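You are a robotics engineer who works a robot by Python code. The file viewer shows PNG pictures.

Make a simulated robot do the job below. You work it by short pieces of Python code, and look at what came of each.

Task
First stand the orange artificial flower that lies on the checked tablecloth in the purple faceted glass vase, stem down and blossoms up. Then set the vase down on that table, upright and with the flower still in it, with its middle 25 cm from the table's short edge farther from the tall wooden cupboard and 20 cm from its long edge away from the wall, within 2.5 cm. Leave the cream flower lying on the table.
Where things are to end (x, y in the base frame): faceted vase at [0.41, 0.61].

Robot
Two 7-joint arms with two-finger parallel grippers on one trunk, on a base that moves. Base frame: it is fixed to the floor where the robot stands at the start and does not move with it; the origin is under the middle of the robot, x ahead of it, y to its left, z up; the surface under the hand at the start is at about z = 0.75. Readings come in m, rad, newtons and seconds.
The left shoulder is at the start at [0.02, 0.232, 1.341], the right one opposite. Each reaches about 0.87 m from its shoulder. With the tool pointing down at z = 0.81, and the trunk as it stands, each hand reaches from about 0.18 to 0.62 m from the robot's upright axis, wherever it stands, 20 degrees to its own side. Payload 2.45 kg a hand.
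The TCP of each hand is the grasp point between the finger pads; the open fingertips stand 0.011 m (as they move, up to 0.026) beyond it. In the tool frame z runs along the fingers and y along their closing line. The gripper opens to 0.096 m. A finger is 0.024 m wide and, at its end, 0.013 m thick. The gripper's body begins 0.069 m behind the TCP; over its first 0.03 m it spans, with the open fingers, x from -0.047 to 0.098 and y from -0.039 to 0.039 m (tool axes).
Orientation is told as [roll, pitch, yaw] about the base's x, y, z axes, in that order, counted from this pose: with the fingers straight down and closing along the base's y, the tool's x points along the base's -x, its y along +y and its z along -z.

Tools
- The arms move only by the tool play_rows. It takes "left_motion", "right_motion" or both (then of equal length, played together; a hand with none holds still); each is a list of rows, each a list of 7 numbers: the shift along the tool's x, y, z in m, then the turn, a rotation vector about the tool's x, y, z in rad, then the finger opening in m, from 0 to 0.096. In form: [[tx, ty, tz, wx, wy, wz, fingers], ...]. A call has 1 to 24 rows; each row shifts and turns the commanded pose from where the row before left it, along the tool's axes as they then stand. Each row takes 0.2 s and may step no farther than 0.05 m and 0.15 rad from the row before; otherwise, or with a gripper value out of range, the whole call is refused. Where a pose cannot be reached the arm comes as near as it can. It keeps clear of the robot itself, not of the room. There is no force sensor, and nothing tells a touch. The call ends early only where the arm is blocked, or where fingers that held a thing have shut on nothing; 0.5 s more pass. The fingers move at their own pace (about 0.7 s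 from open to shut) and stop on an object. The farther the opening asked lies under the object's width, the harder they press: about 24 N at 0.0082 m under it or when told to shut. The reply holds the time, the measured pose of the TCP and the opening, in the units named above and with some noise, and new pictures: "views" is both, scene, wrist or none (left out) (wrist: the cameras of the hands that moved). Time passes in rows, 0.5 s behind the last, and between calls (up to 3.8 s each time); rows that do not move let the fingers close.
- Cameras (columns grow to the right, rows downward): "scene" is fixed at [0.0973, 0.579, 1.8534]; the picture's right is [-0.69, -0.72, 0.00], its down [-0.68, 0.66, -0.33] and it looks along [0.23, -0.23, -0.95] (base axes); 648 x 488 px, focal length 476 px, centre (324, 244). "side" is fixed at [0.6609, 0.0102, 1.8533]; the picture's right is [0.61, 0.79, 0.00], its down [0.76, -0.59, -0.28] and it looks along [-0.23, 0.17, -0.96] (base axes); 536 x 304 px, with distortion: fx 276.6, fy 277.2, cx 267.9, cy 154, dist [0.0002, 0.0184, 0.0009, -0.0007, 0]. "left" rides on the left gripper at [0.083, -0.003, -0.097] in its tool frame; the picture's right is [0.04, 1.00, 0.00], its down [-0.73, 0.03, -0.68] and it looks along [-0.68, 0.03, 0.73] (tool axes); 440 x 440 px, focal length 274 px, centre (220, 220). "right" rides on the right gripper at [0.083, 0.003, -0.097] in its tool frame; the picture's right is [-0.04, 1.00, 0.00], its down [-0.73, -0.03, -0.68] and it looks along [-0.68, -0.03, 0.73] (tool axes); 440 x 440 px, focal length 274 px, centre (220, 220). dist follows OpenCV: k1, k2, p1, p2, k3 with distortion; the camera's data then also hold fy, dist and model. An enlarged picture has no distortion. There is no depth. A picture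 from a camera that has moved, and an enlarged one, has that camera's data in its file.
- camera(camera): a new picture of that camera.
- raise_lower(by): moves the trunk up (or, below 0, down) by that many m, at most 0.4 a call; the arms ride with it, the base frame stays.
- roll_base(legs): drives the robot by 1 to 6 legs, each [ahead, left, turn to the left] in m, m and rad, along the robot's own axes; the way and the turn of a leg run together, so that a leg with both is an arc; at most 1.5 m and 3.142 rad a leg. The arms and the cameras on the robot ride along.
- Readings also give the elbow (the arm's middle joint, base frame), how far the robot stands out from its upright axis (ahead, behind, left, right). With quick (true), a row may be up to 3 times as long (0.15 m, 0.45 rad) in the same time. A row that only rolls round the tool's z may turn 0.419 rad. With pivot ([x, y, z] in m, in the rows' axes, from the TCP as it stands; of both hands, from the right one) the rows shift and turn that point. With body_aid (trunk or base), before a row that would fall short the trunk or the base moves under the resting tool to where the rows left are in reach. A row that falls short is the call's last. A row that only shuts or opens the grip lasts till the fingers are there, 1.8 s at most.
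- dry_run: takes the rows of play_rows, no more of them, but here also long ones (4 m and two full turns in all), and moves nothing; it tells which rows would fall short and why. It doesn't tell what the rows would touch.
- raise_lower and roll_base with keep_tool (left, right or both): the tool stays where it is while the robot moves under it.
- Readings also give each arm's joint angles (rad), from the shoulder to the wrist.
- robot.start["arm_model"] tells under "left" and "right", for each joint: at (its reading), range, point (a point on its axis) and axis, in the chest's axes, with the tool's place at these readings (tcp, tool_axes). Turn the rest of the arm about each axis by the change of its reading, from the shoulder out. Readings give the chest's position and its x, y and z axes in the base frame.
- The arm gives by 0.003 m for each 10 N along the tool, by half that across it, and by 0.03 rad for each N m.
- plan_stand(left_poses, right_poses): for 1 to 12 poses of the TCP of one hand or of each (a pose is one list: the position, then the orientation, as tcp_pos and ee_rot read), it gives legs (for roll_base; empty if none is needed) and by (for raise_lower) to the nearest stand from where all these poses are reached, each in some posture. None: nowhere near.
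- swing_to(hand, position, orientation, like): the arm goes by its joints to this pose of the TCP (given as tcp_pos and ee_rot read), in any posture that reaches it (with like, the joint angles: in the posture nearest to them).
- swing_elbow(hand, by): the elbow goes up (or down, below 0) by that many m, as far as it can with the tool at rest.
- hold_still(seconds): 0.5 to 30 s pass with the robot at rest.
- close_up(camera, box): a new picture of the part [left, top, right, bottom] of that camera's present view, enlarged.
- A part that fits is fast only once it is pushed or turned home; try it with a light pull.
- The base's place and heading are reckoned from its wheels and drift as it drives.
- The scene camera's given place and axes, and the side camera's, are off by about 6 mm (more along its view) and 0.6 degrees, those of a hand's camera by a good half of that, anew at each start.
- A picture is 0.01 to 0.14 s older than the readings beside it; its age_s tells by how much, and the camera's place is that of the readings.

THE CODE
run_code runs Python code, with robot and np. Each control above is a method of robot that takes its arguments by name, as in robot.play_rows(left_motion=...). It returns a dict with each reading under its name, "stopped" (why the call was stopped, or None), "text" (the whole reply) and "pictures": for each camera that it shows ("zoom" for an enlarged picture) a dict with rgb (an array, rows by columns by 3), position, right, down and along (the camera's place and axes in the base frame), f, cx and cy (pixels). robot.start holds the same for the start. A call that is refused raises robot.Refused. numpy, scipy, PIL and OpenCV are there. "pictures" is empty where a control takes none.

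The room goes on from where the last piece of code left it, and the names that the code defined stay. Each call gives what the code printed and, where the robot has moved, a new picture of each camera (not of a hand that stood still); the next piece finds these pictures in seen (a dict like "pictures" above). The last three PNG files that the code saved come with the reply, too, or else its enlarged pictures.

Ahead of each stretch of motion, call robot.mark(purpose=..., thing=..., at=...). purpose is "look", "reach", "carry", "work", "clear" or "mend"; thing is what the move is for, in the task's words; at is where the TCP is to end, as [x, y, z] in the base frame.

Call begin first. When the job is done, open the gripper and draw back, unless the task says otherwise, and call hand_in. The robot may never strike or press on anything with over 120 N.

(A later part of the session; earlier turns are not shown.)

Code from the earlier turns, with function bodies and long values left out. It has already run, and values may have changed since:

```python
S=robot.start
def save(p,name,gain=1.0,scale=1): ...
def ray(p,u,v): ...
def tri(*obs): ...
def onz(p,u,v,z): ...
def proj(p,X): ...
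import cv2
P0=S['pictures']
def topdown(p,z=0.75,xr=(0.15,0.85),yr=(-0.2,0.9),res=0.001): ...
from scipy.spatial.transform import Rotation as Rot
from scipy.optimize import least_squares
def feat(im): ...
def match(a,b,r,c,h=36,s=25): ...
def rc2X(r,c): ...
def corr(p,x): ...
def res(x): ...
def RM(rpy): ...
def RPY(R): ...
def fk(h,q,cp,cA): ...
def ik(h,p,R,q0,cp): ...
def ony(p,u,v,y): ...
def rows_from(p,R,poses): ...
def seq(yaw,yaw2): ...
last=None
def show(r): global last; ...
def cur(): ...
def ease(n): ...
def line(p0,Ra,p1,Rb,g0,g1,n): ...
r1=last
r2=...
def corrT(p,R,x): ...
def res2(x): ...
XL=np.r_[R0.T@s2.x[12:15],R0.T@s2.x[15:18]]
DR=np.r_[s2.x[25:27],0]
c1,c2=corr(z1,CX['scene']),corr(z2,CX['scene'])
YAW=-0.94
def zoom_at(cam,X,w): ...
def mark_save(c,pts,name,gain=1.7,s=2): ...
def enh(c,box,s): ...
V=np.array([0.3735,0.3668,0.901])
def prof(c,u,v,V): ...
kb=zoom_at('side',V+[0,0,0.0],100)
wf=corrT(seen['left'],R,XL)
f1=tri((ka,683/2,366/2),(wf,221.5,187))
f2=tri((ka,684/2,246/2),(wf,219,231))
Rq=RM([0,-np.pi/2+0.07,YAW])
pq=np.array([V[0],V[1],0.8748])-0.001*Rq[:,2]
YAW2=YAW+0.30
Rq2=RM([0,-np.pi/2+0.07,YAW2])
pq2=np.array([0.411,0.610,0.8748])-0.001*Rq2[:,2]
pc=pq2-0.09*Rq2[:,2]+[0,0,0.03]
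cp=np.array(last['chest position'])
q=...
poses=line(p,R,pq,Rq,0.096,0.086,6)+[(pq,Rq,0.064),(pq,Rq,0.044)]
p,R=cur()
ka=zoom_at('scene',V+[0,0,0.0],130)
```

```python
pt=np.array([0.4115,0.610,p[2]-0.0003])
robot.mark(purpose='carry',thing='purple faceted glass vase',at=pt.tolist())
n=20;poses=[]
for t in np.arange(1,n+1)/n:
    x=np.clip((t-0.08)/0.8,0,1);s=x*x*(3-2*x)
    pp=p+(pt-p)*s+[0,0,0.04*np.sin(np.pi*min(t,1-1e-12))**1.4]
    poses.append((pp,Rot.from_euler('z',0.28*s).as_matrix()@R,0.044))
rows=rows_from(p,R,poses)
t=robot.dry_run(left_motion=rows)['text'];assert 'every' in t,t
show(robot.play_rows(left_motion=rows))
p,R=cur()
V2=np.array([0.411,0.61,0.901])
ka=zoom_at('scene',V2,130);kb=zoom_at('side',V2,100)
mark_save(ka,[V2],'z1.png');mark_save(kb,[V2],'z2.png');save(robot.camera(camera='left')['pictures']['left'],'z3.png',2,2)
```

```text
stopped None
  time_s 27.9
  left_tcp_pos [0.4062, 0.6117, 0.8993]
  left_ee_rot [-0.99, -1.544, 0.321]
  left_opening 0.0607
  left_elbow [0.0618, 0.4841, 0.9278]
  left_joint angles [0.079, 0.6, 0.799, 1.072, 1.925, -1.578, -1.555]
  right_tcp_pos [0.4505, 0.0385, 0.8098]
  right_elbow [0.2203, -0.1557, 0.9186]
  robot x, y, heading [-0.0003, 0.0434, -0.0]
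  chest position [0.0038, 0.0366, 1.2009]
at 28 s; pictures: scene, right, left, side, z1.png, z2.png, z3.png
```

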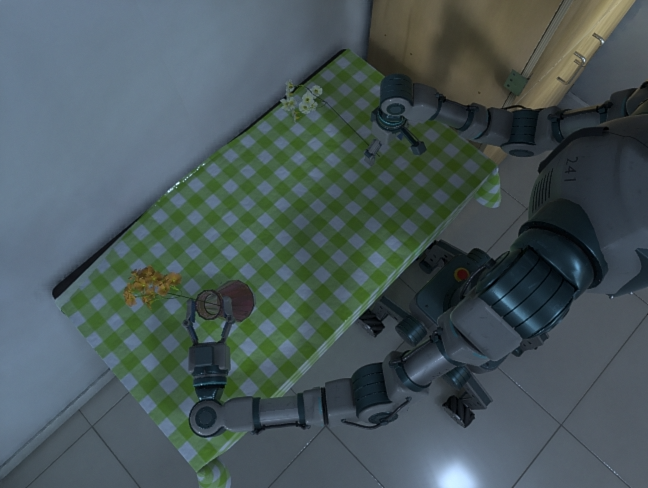

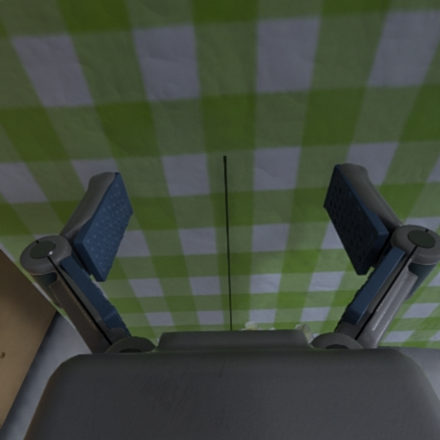

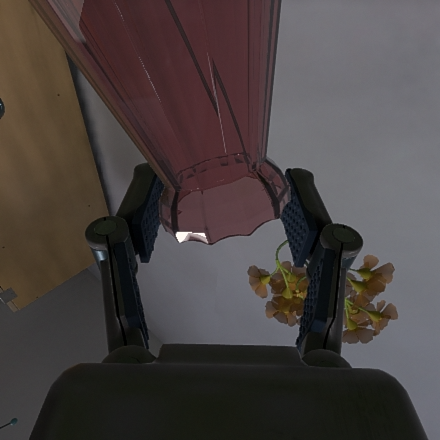

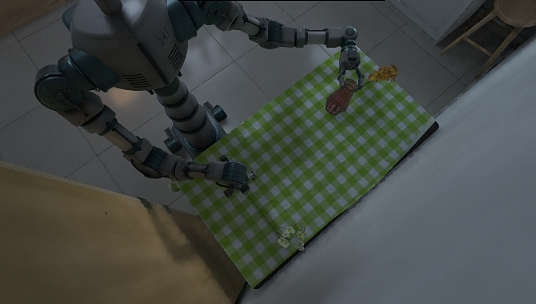

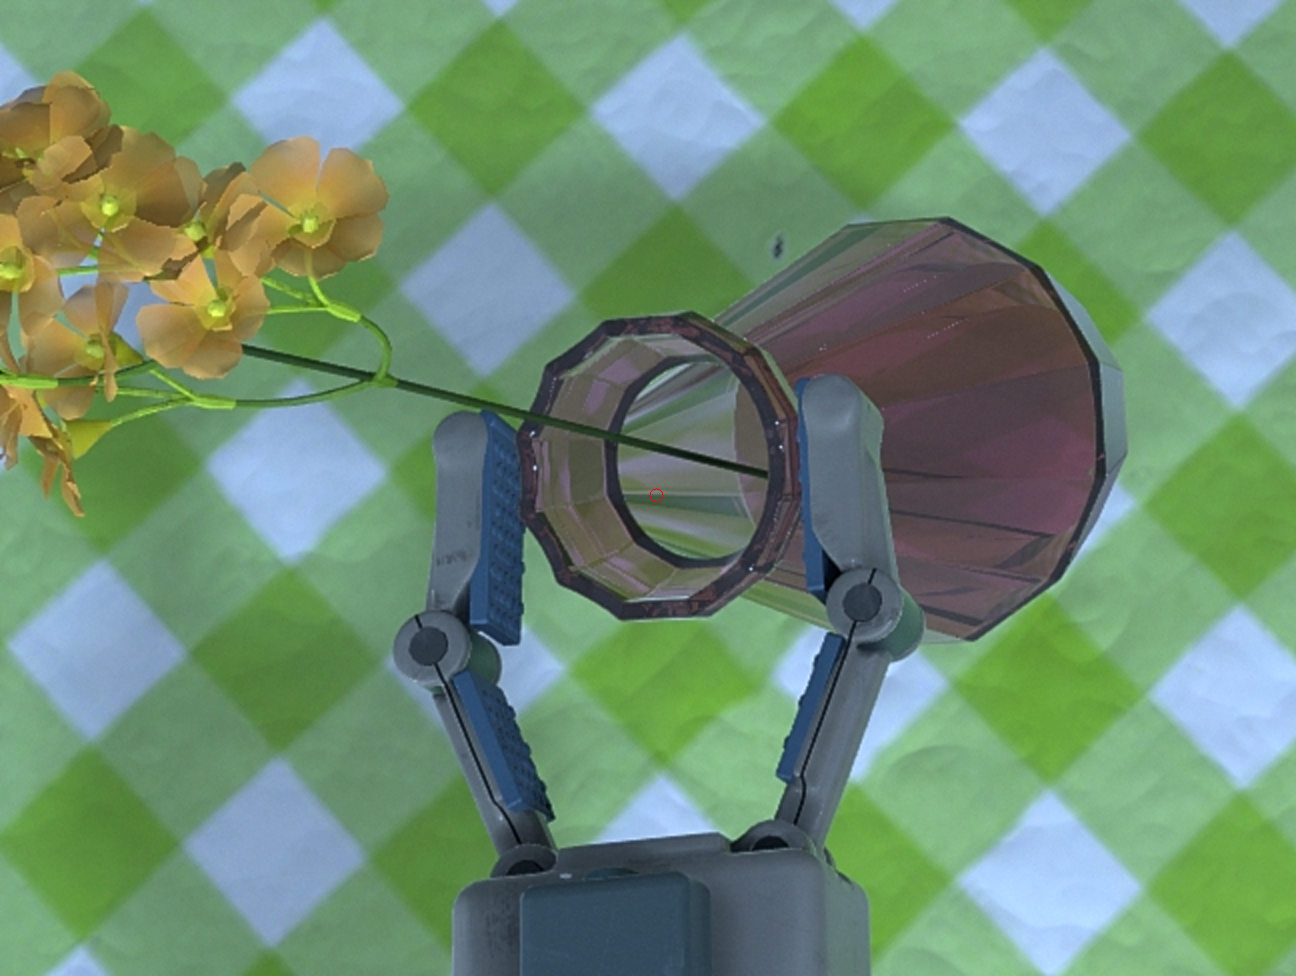

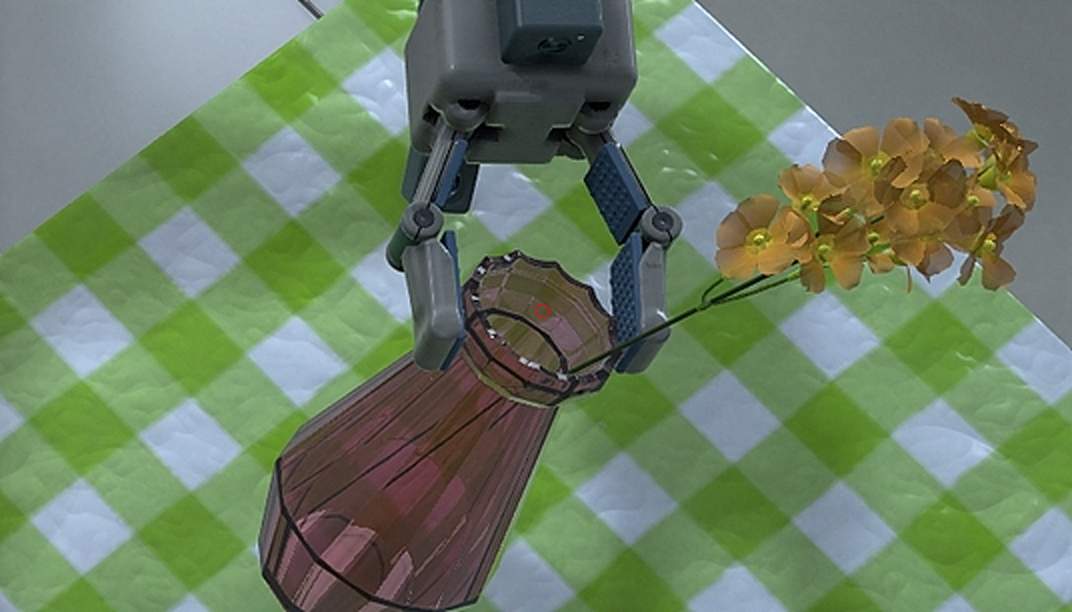

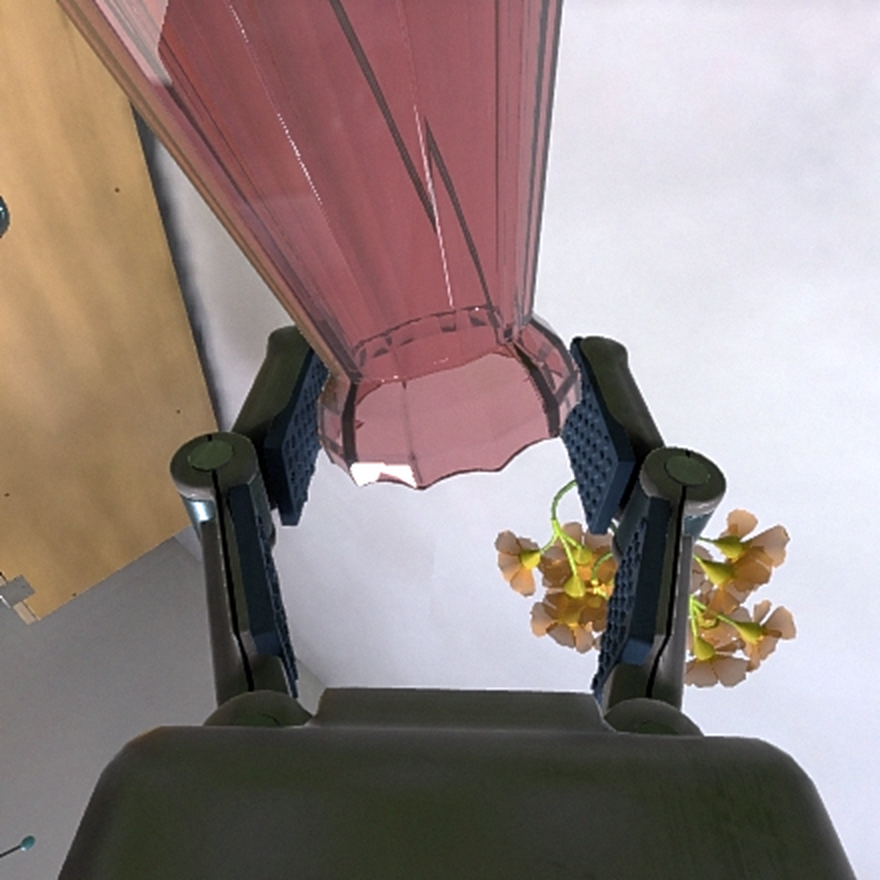

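```python
print(last['text']);rm=last
print(np.array(rows)[:,:3]@R.T)
def shift(cam,box,now):
    l,t,r,b=box
    A=cv2.cvtColor(P0[cam]['rgb'],cv2.COLOR_RGB2GRAY)[t:b,l:r].astype(np.float32);B=cv2.cvtColor(now['rgb'],cv2.COLOR_RGB2GRAY)[t:b,l:r].astype(np.float32)
    w=np.eye(2,3,dtype=np.float32);cc,w=cv2.findTransformECC(A,B,w,cv2.MOTION_TRANSLATION);return w[:,2],round(cc,3)
rs=robot.camera(camera='scene');print(rs['text']);now=rs['pictures']['scene']
for bx in [(70,290,115,340),(200,190,260,240),(420,150,480,185),(300,120,350,160),(500,400,600,480),(250,260,285,330)]: print(bx,shift('scene',bx,now))
now2=robot.camera(camera='side')['pictures']['side']
for bx in [(380,100,420,140),(240,230,275,265),(320,150,360,190),(420,5,530,60)]: print(bx,shift('side',bx,now2))
ka=zoom_at('scene',[0.33,0.63,0.85],300);kb=zoom_at('side',[0.35,0.6,0.85],190)
mark_save(ka,[],'z1.png');mark_save(kb,[],'z2.png',s=2.5)
```

```text
time_s: 27.9
left_tcp_pos: [0.4062, 0.6117, 0.8993]
left_ee_rot: [-0.99, -1.544, 0.321]
left_opening: 0.0607
left_joint angles: [0.079, 0.6, 0.799, 1.072, 1.925, -1.578, -1.555]
left_elbow: [0.0618, 0.4841, 0.9278]
right_tcp_pos: [0.4505, 0.0385, 0.8098]
right_ee_rot: [0.003, -0.002, 0.0]
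right_opening: 0.0961
right_joint angles: [0.565, -0.052, -0.663, 1.531, 0.307, -1.977, 0.735]
right_elbow: [0.2203, -0.1557, 0.9186]
left joints allow a turn about the tool's z of: [1.396, -4.887]
trunk travel left (down, up): [-0.368, 0.199]
robot x, y, heading: [-0.0003, 0.0434, -0.0]
stands out: [0.503, 0.276, 0.75, 0.301]
chest position: [0.0038, 0.0366, 1.2009]
chest axes: [[0.9996, 0.0, -0.0287], [0.0001, 1.0, 0.0043], [0.0287, -0.0043, 0.9996]]
[[-0.0001  0.0002  0.003 ]
 [-0.0002  0.0007  0.0047]
 [-0.0008  0.0051  0.0052]
 [-0.0013  0.0098  0.0052]
 [-0.0016  0.0138  0.0049]
 [-0.0017  0.0171  0.0042]
 [-0.0016  0.0196  0.0032]
 [-0.0012  0.0215  0.0021]
 [-0.0007  0.0226  0.0008]
 [-0.0001  0.0229 -0.0005]
 [ 0.0005  0.0226 -0.0019]
 [ 0.0011  0.0215 -0.0031]
 [ 0.0015  0.0197 -0.0043]
 [ 0.0018  0.0172 -0.0052]
 [ 0.0018  0.0139 -0.0058]
 [ 0.0015  0.0101 -0.0061]
 [ 0.001   0.0055 -0.006 ]
 [ 0.0003  0.0007 -0.0056]
 [ 0.0001 -0.0002 -0.0047]
 [ 0.0001 -0.0002 -0.003 ]]
taken
(70, 290, 115, 340) (array([ 0.005 , -0.0718], dtype=float32), 0.996)
(200, 190, 260, 240) (array([4.0789, 5.6359], dtype=float32), 0.305)
(420, 150, 480, 185) (array([0.0998, 0.2259], dtype=float32), 0.863)
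(300, 120, 350, 160) (array([-0.2154,  0.2266], dtype=float32), 0.807)
(500, 400, 600, 480) (array([-0.0124,  0.0112], dtype=float32), 0.997)
Traceback (most recent call last):
  File "code24", line 9, in <module>
    for bx in [(70,290,115,340),(200,190,260,240),(420,150,480,185),(300,120,350,160),(500,400,600,480),(250,260,285,330)]: print(bx,shift('scene',bx,now))
                                                                                                                                     ~~~~~^^^^^^^^^^^^^^^^
  File "code24", line 7, in shift
    w=np.eye(2,3,dtype=np.float32);cc,w=cv2.findTransformECC(A,B,w,cv2.MOTION_TRANSLATION);return w[:,2],round(cc,3)
                                        ~~~~~~~~~~~~~~~~~~~~^^^^^^^^^^^^^^^^^^^^^^^^^^^^^^
cv2.error: OpenCV(4.12.0) /io/opencv/modules/video/src/ecc.cpp:589: error: (-7:Iterations do not converge) The algorithm stopped before its convergence. The correlation is going to be minimized. Images may be uncorrelated or non-overlapped in function 'findTransformECC'
at 28 s; pictures: none, as the robot has not moved
```

```python
for r_ in (S,r1,r2,rm): print(r_['chest position'],r_['chest axes'][2])
wl=robot.camera(camera='left')['pictures']['left'];print(wl['position'],p+R@[0.083,-0.003,-0.097],wl['along'],R)
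wr=robot.camera(camera='right')['pictures']['right'];print(wr['position'])
ka=zoom_at('scene',[0.33,0.63,0.85],300);kb=zoom_at('side',[0.42,0.59,0.83],100);kd=zoom_at('scene',[0.42,0.59,0.84],110)
mark_save(ka,[],'z1.png');mark_save(kb,[],'z2.png',s=2);mark_save(kd,[],'z3.png',s=2)
```

```text
[0.0034, 0.004, 1.3394] [0.0049, 0.0029, 1.0]
[0.0047, 0.0426, 1.3404] [0.0059, 0.0009, 1.0]
[0.0114, 0.0427, 1.2] [0.0356, 0.0008, 0.9994]
[0.0038, 0.0366, 1.2009] [0.0287, -0.0043, 0.9996]
[0.3265 0.6681 0.8181] [0.3262 0.6688 0.8178] [ 0.6117 -0.4279  0.6653] [[-0.0254  0.6199  0.7843]
 [-0.0085  0.7843 -0.6203]
 [-0.9996 -0.0224 -0.0147]]
[0.3655 0.0409 0.9076]
at 28 s; pictures: z1.png, z2.png, z3.png
```

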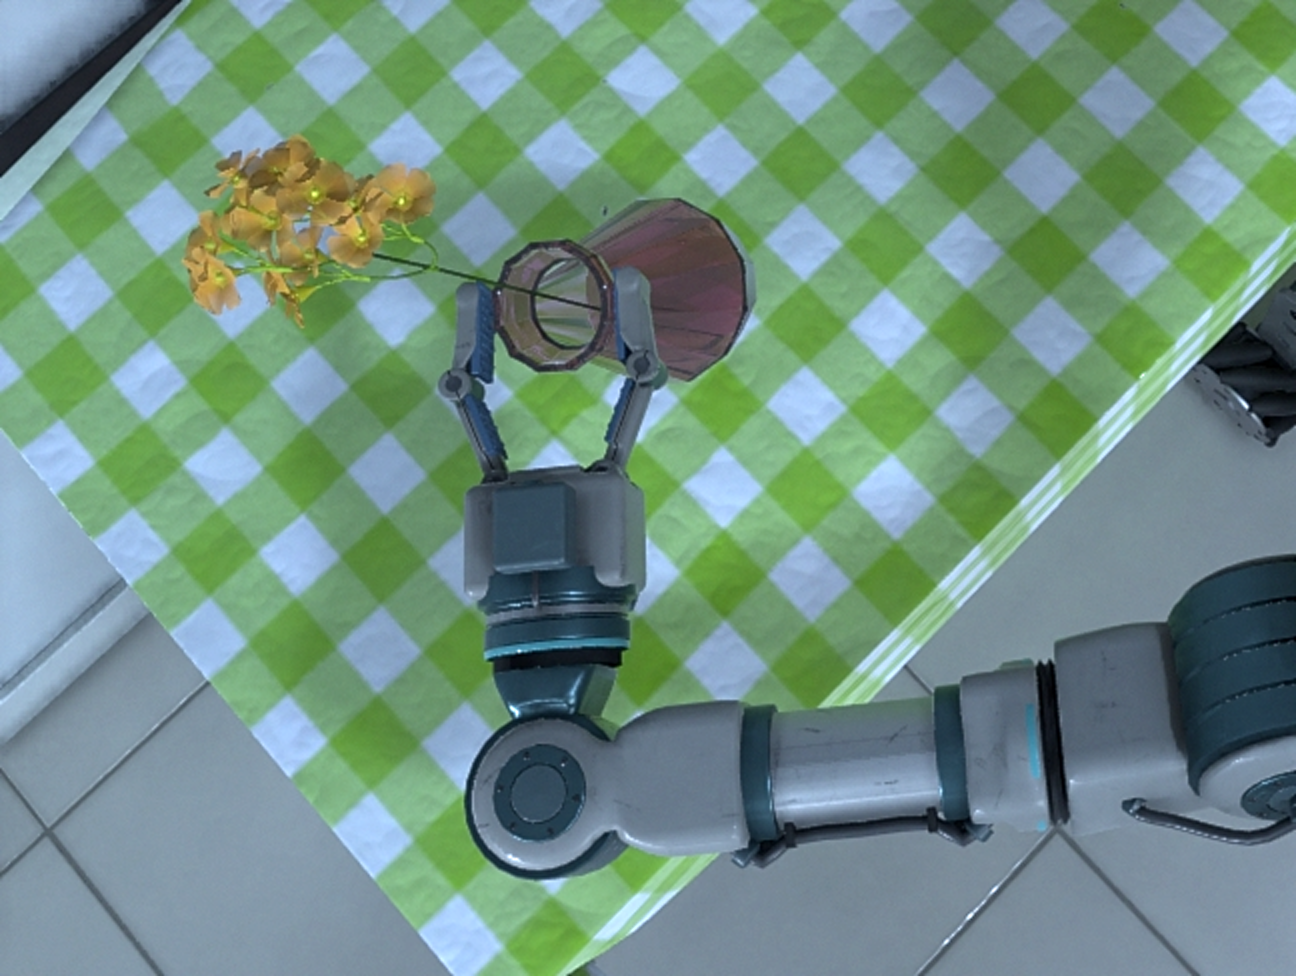

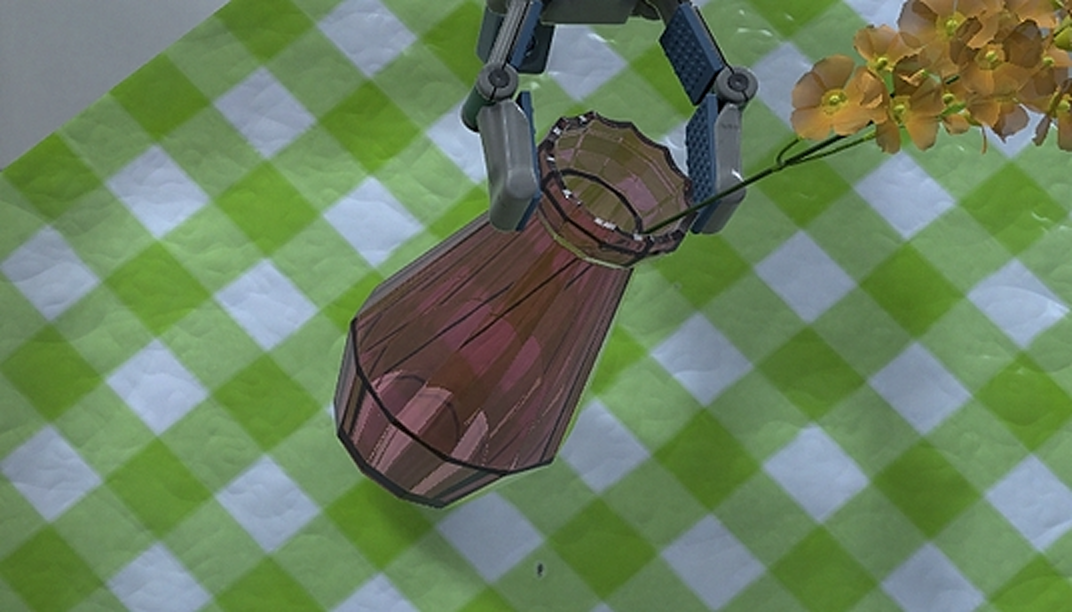

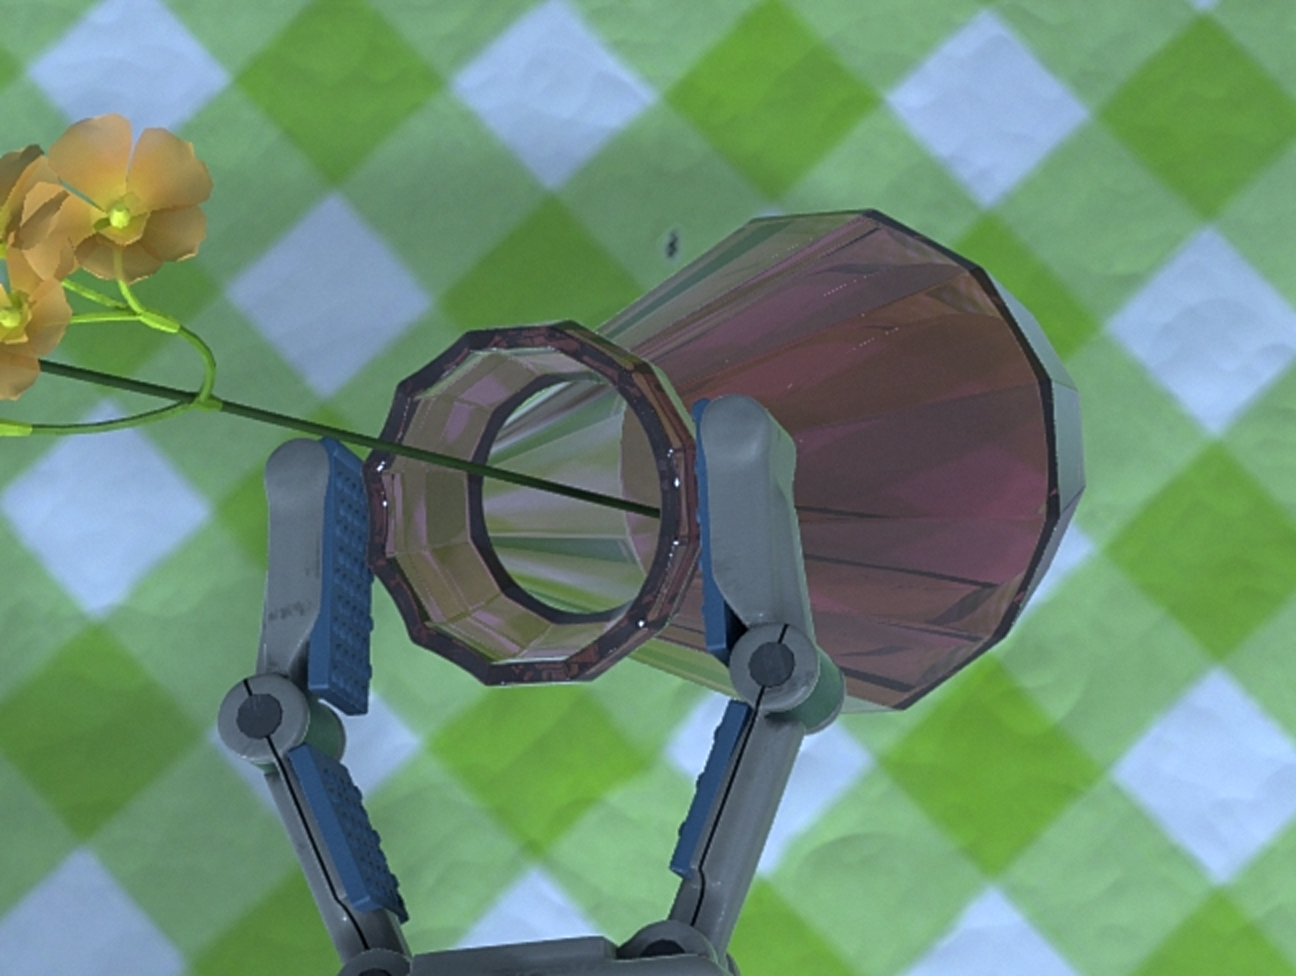

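```python
obs={'rim':[(kd,u) for u in [(570,321),(468,332),(398,384),(365,465),(371,565),(412,640),(487,685),(578,681)]]+[(kb,u) for u in [(592,111),(632,122),(668,150),(560,120),(540,150)]],
 'belly':[(kd,u) for u in [(872,210),(980,268),(1050,380),(1057,515),(1005,638),(905,708),(750,219)]]+[(kb,u) for u in [(352,318),(358,365),(385,412),(440,455),(500,473),(551,461)]],
 'base':[(kb,u) for u in [(335,400),(337,432),(360,468),(400,497),(440,506)]]+[(kd,u) for u in [(1078,395),(1084,485)]]}
def axis(x): a=np.array([x[3],x[4],1.]);return a/np.linalg.norm(a)
def rf(x):
    a=axis(x);rg=dict(rim=(0.149,x[5]),belly=(x[6],x[7]),base=(0,x[8]));r=[]
    for k,L in obs.items():
        c0=x[:3]+a*rg[k][0]
        for c,u in L:
            o,d=ray(c,u[0]/2,u[1]/2);X=o+d*((c0-o)@a)/(d@a);r.append(np.linalg.norm(X-c0)-rg[k][1])
    r.append((x[5]-0.0328));r.append(x[7]-0.047)
    return np.array(r)*1000
sv=least_squares(rf,[0.42,0.56,0.765,0,0.35,0.0325,0.04,0.047,0.035]);print(sv.x,np.round(sv.fun,1))
av=axis(sv.x);tilt=np.arccos(av[2]);hd=np.r_[av[:2],0]/np.linalg.norm(av[:2])
low=sv.x[:3]+sv.x[8]*(hd*np.cos(tilt)-np.array([0,0,1])*np.sin(tilt))
print('tilt',np.degrees(tilt),hd,'low',low,'rim centre',sv.x[:3]+0.149*av,'in tool',R.T@(sv.x[:3]+0.149*av-p),R.T@av)
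print('commanded',poses[-1][0],poses[-1][1])
```

```text
[0.4138 0.5474 0.7679 0.0074 0.4308 0.0321 0.0393 0.0487 0.0354] [ 0.3 -0.8 -0.  -0.1 -0.1  0.2 -0.1 -0.2  0.1  1.   0.  -1.5  0.5  0.1 -0.   0.2 -0.1  0.5  0.2  0.6  0.5 -0.6  0.1  0.   0.1  0.1 -0.3  0.4  0.4
  0.4 -0.4 -0.3 -0.2 -0.7  1.7]
tilt 23.31065465115257 [0.0172 0.9999 0.    ] low [0.4144 0.5799 0.7539] rim centre [0.4148 0.6063 0.9047] in tool [-0.0056  0.001   0.01  ] [-0.9216  0.294  -0.2536]
commanded [0.4115 0.61   0.875 ] [[-0.0512  0.6171  0.7852]
 [ 0.0428  0.7869 -0.6156]
 [-0.9978  0.0021 -0.0667]]
at 28 s; pictures: none, as the robot has not moved
```

```python
pcmd,Rcmd=np.array(poses[-1][0]),poses[-1][1]
pm,Rm=p.copy(),R.copy()
robot.mark(purpose='mend',thing='purple faceted glass vase',at=[0.406,0.612,0.899])
pn=pcmd+(pm-pcmd)*0.5
show(robot.play_rows(left_motion=rows_from(pcmd,Rcmd,line(pcmd,Rcmd,pn,Rcmd,0.044,0.044,2))))
pcmd=pn;p,R=cur();print(R,last['chest axes'])
kb=zoom_at('side',[0.42,0.59,0.83],100);kd=zoom_at('scene',[0.42,0.59,0.84],110)
mark_save(kb,[],'z2.png',s=2);mark_save(kd,[],'z3.png',s=2)
```

```text
stopped None
  time_s 28.6
  left_tcp_pos [0.4061, 0.6111, 0.8993]
  left_ee_rot [-0.584, -1.534, -0.08]
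  left_opening 0.0607
  left_elbow [0.0512, 0.4853, 0.9303]
  left_joint angles [0.058, 0.592, 0.808, 1.119, 1.916, -1.566, -1.531]
  right_tcp_pos [0.4512, 0.0411, 0.8088]
  right_elbow [0.2232, -0.1546, 0.9178]
  robot x, y, heading [-0.0003, 0.0436, -0.0]
  chest position [0.0066, 0.0409, 1.1995]
[[-0.0367  0.6159  0.787 ]
 [ 0.0029  0.7876 -0.6162]
 [-0.9993 -0.0203 -0.0307]] [[0.9995, -0.0003, -0.0314], [0.0003, 1.0, 0.0016], [0.0314, -0.0016, 0.9995]]
at 29 s; pictures: scene, left, side, z2.png, z3.png
```

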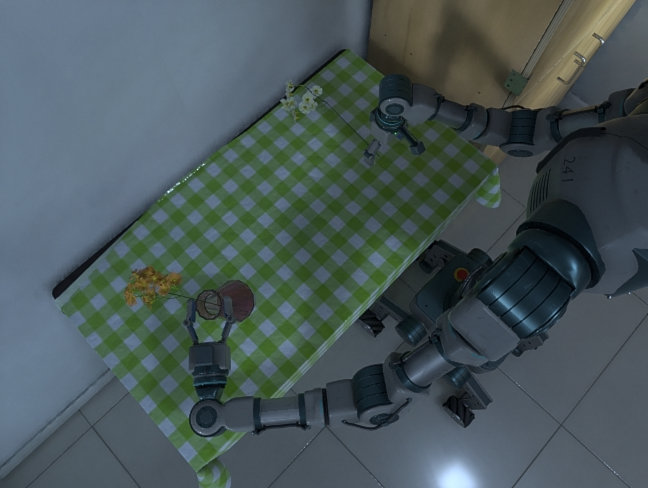

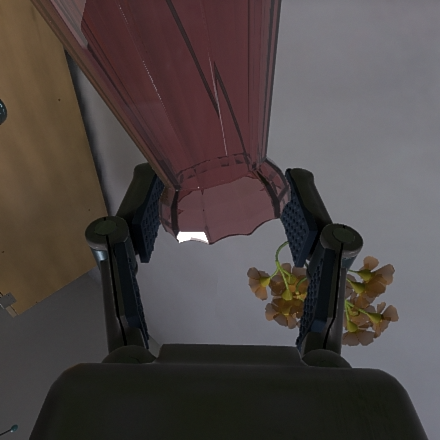

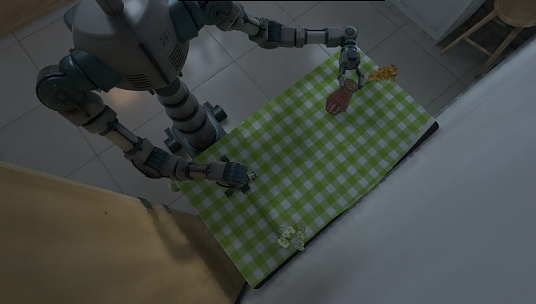

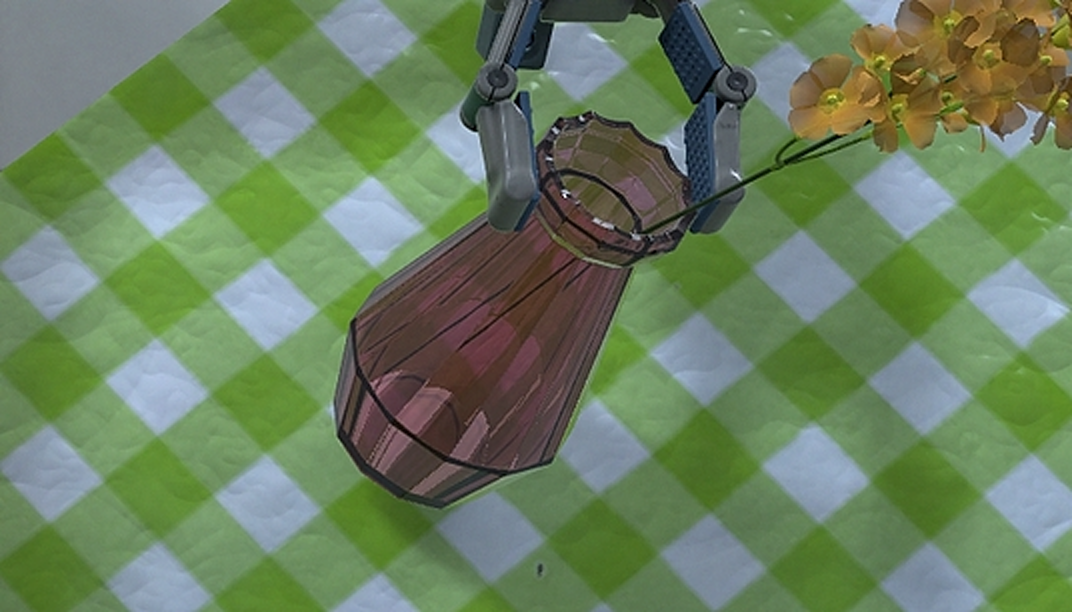

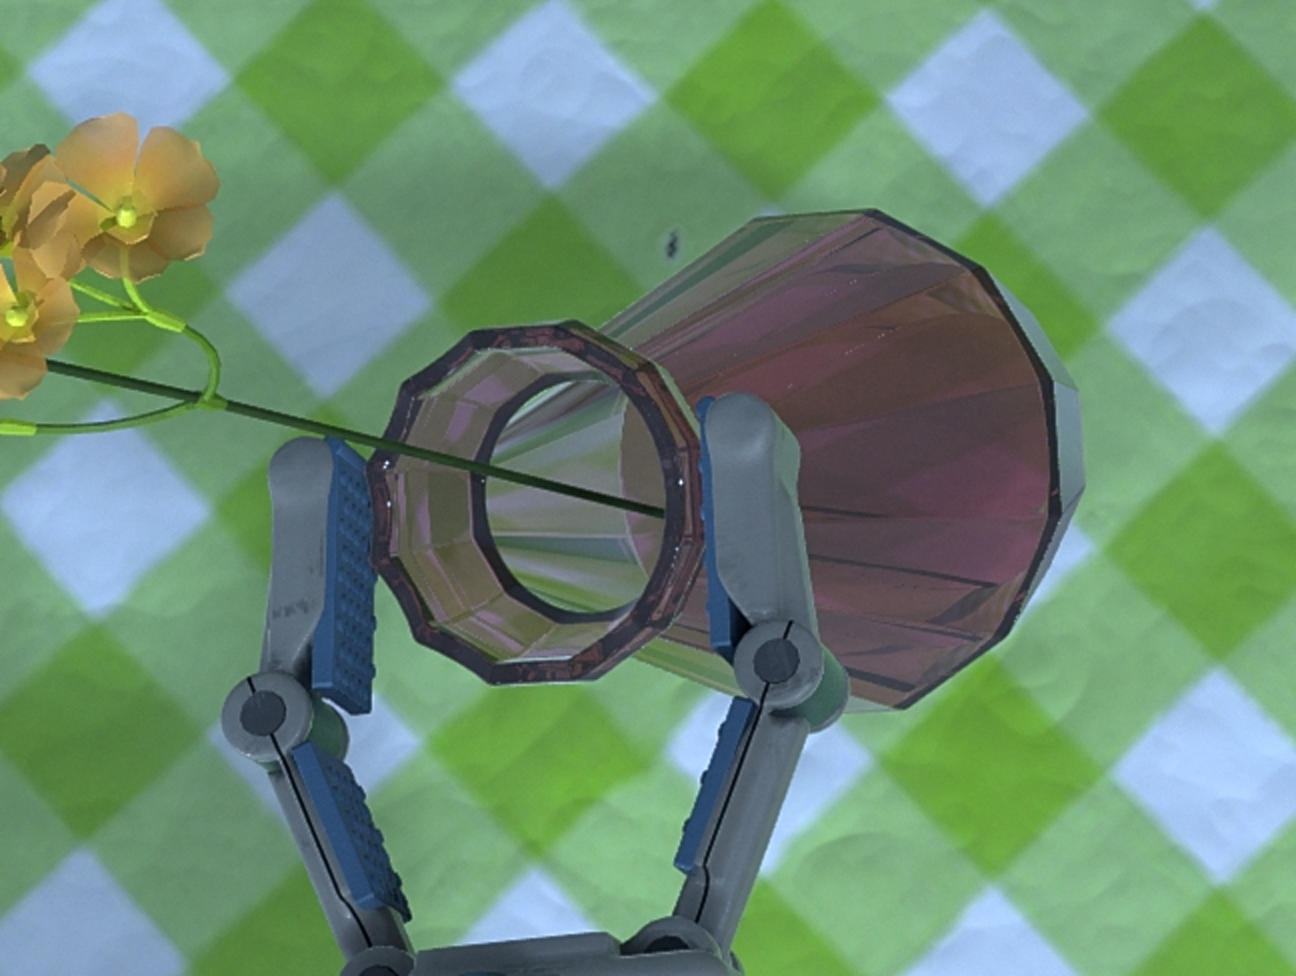

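```python
low=np.array([0.4144,0.5799,0.752]);ax=np.cross(av,[0,0,1]);ax/=np.linalg.norm(ax)
pu=p-[0,0,0.0015]
poses=[(pcmd+(pu-pcmd)*0.6,Rcmd,0.044),(pu,Rcmd,0.044)]
for s in ease(12):
    Q=Rot.from_rotvec(ax*np.radians(22.3)*s).as_matrix()
    poses.append((low+Q@(pu-low),Q@Rcmd,0.044))
rows=rows_from(pcmd,Rcmd,poses)
t=robot.dry_run(left_motion=rows)['text'];assert 'every' in t,t
robot.mark(purpose='mend',thing='purple faceted glass vase',at=poses[-1][0].tolist())
show(robot.play_rows(left_motion=rows))
pcmd,Rcmd=poses[-1][0],poses[-1][1];p,R=cur();print(pcmd,Rot.from_matrix(R@Rcmd.T).as_rotvec(),last['chest axes'])
kb=zoom_at('side',[0.415,0.56,0.85],100);kd=zoom_at('scene',[0.415,0.56,0.86],130)
mark_save(kb,[],'z1.png',s=2);mark_save(kd,[],'z2.png',s=2);wl=robot.camera(camera='left')['pictures']['left'];save(wl,'z3.png',2,2)
```

```text
stopped None
  time_s 31.6
  left_tcp_pos [0.4032, 0.5541, 0.9012]
  left_ee_rot [0.816, -1.142, -1.459]
  left_opening 0.0607
  left_elbow [0.0029, 0.4534, 0.9059]
  left_joint angles [-0.119, 0.49, 0.796, 1.604, 1.677, -1.382, -1.56]
  right_tcp_pos [0.4514, 0.042, 0.81]
  right_elbow [0.2192, -0.1556, 0.9179]
  robot x, y, heading [-0.0003, 0.0435, -0.0]
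  chest position [0.0097, 0.0444, 1.2014]
[0.4051 0.5535 0.8987] [-0.005  -0.0032  0.0111] [[0.9994, -0.0002, -0.0336], [0.0002, 1.0, -0.0019], [0.0336, 0.0019, 0.9994]]
at 32 s; pictures: scene, left, side, z1.png, z2.png, z3.png
```

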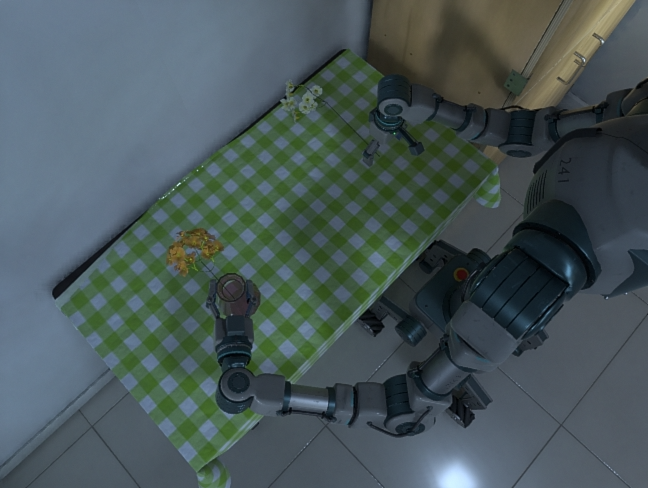

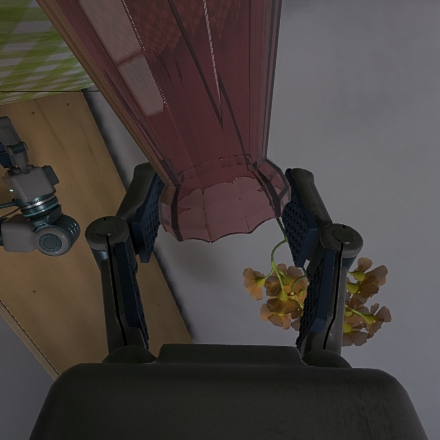

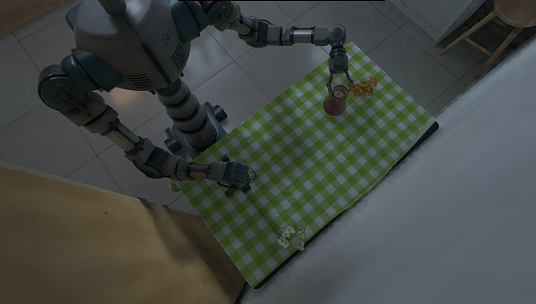

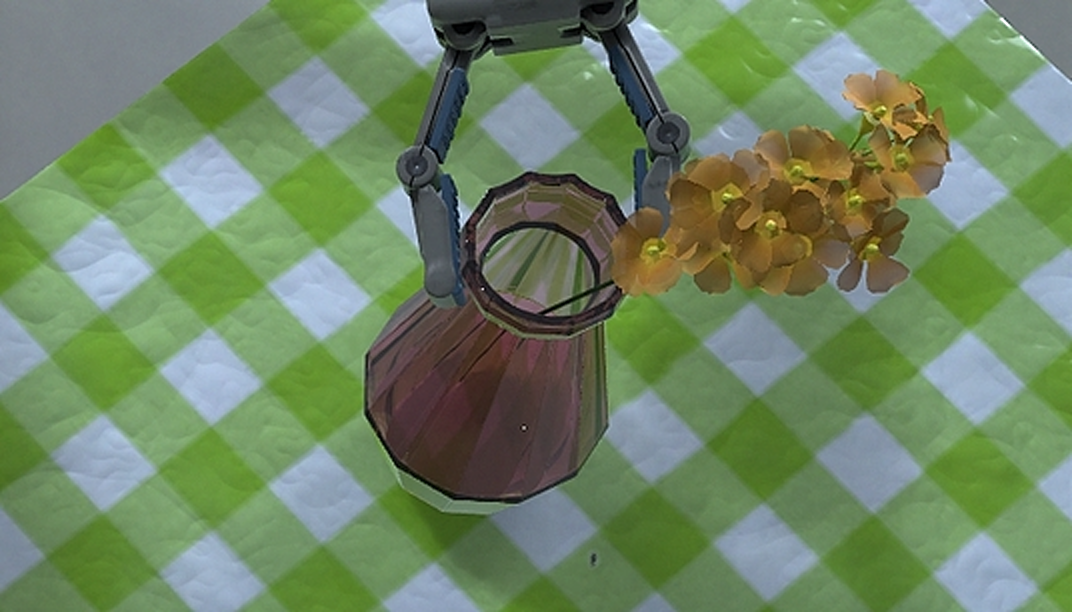

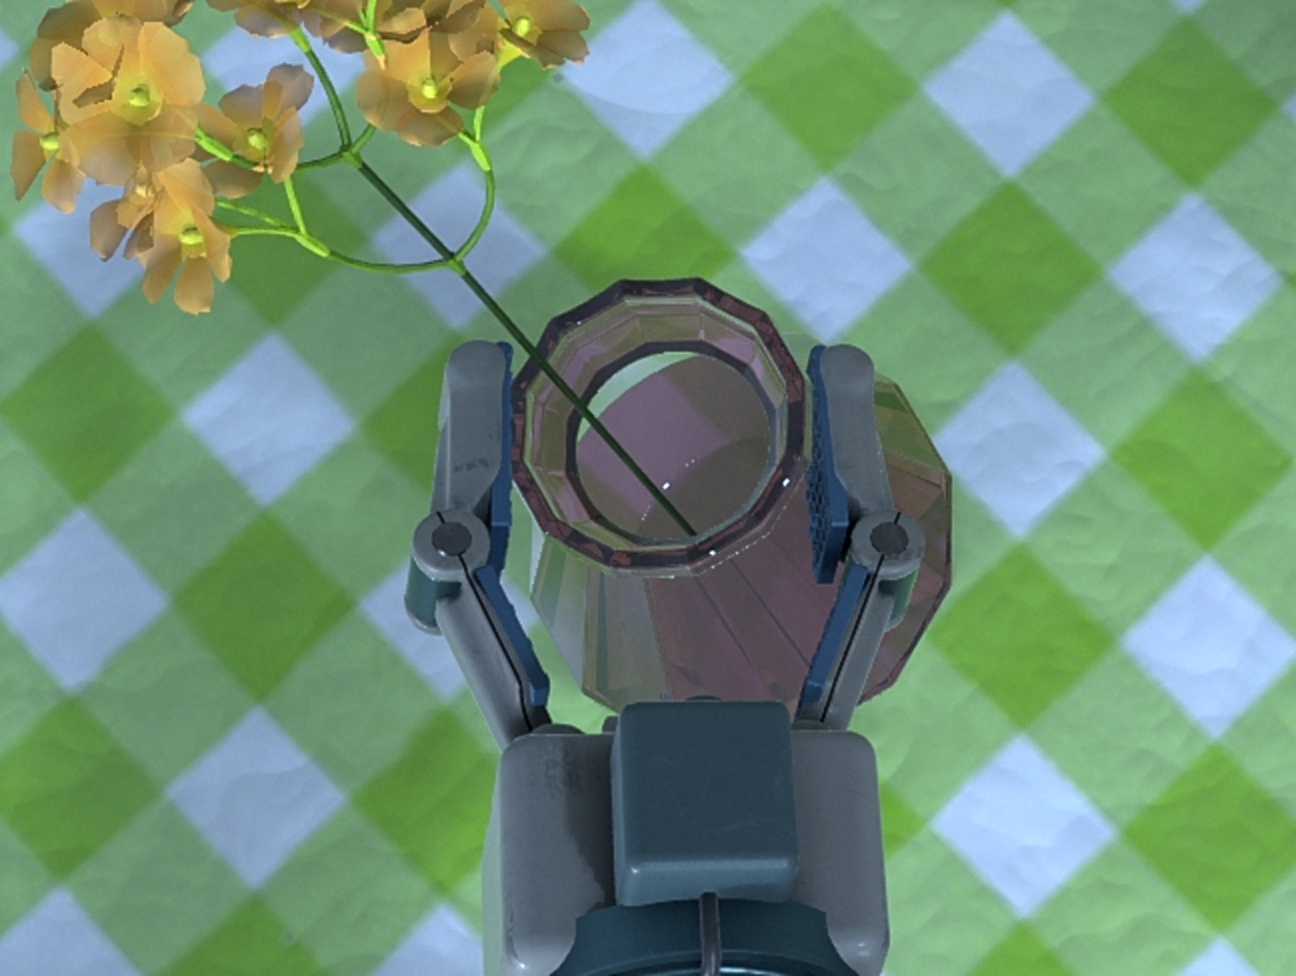

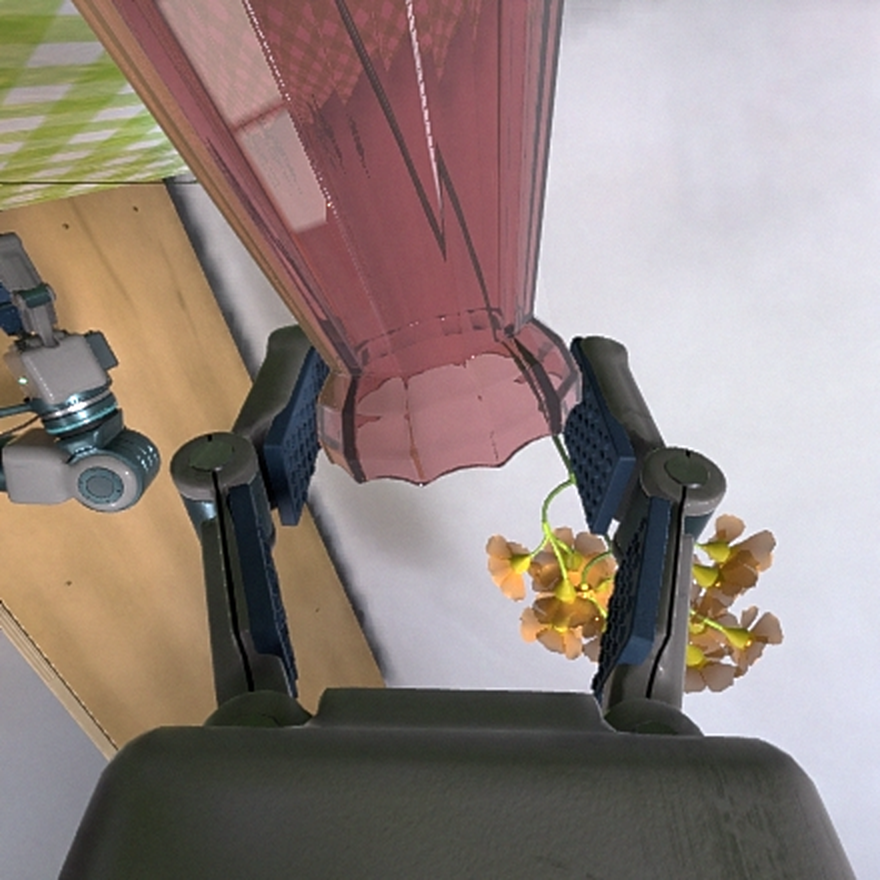

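```python
obs={'rim':[(kd,u) for u in [(620,280),(700,277),(770,314),(550,320),(512,392),(513,470),(553,540)]]+[(kb,u) for u in [(530,171),(575,174),(612,198),(489,189),(465,228)]],
 'belly':[(kd,u) for u in [(892,378),(952,472),(952,582),(893,682),(583,690),(531,597)]]+[(kb,u) for u in [(365,355),(366,416),(397,468),(455,499),(521,502),(577,474),(608,424)]]}
def rf2(x):
    a=axis(x);rg=dict(rim=(0.149,x[5]),belly=(0.0393,x[6]));r=[]
    for k,L in obs.items():
        c0=x[:3]+a*rg[k][0]
        for c,u in L:
            o,d=ray(c,u[0]/2,u[1]/2);X=o+d*((c0-o)@a)/(d@a);r.append(np.linalg.norm(X-c0)-rg[k][1])
    return np.array(r)*1000
sv2=least_squares(rf2,[0.414,0.547,0.752,0,0,0.0325,0.048]);print(sv2.x,np.round(sv2.fun,1),np.degrees(np.arccos(axis(sv2.x)[2])))
cb_=sv2.x[:3]+0.0393*axis(sv2.x)
print([round(np.degrees(np.arctan2(*(onz(c,u[0]/2,u[1]/2,cb_[2])-cb_)[[1,0]]))%30,1) for c,u in obs['belly']])
```

```text
[ 0.414   0.5508  0.755  -0.0186 -0.0054  0.0315  0.0491] [ 0.1 -0.1 -0.1  0.5 -0.3 -0.6  0.4  0.3  0.5 -0.5  0.  -0.5 -0.3 -0.1 -0.1 -0.3  0.1  0.3  0.2 -0.1  0.7  0.1  0.1 -0.2 -0.4] 1.1073144939609059
[np.float64(5.2), np.float64(3.6), np.float64(3.4), np.float64(2.8), np.float64(2.2), np.float64(2.8), np.float64(3.9), np.float64(5.1), np.float64(4.1), np.float64(3.8), np.float64(4.1), np.float64(4.4), np.float64(4.6)]
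at 32 s; pictures: none, as the robot has not moved
```

```python
V3=np.array([0.4128,0.5505,0.901])
Rq=RM([0,-np.pi/2+0.07,-0.716]);pq=np.array([V3[0],V3[1],0.8745])+0.001*Rq[:,2]
robot.mark(purpose='mend',thing='purple faceted glass vase',at=pq.tolist())
poses=[(pcmd,Rcmd,0.068),(pcmd,Rcmd,0.084)]+line(pcmd,Rcmd,pq,Rq,0.088,0.084,7)
rows=rows_from(pcmd,Rcmd,poses)
t=robot.dry_run(left_motion=rows)['text'];assert 'every' in t,t
show(robot.play_rows(left_motion=rows))
pcmd,Rcmd=pq,Rq;p,R=cur();print(pcmd,Rot.from_matrix(R@Rcmd.T).as_rotvec())
kb=zoom_at('side',[0.415,0.56,0.85],100);kd=zoom_at('scene',[0.415,0.56,0.86],130)
mark_save(kb,[V3],'z1.png',s=2);mark_save(kd,[V3],'z2.png',s=2);wl=robot.camera(camera='left')['pictures']['left'];save(wl,'z3.png',2,2)
```

```text
stopped None
  time_s 34.5
  left_tcp_pos [0.4112, 0.5514, 0.8735]
  left_ee_rot [-0.038, -1.498, -0.673]
  left_opening 0.0843
  left_elbow [0.0357, 0.4482, 0.9051]
  left_joint angles [-0.009, 0.471, 0.764, 1.319, 1.861, -1.504, -1.515]
  right_tcp_pos [0.4517, 0.0422, 0.8097]
  right_elbow [0.221, -0.1553, 0.9169]
  robot x, y, heading [-0.0003, 0.0434, -0.0]
  chest position [0.0102, 0.0445, 1.2002]
[0.4136 0.5498 0.8744] [-0.0003  0.0039  0.0051]
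at 35 s; pictures: scene, left, side, z1.png, z2.png, z3.png
```

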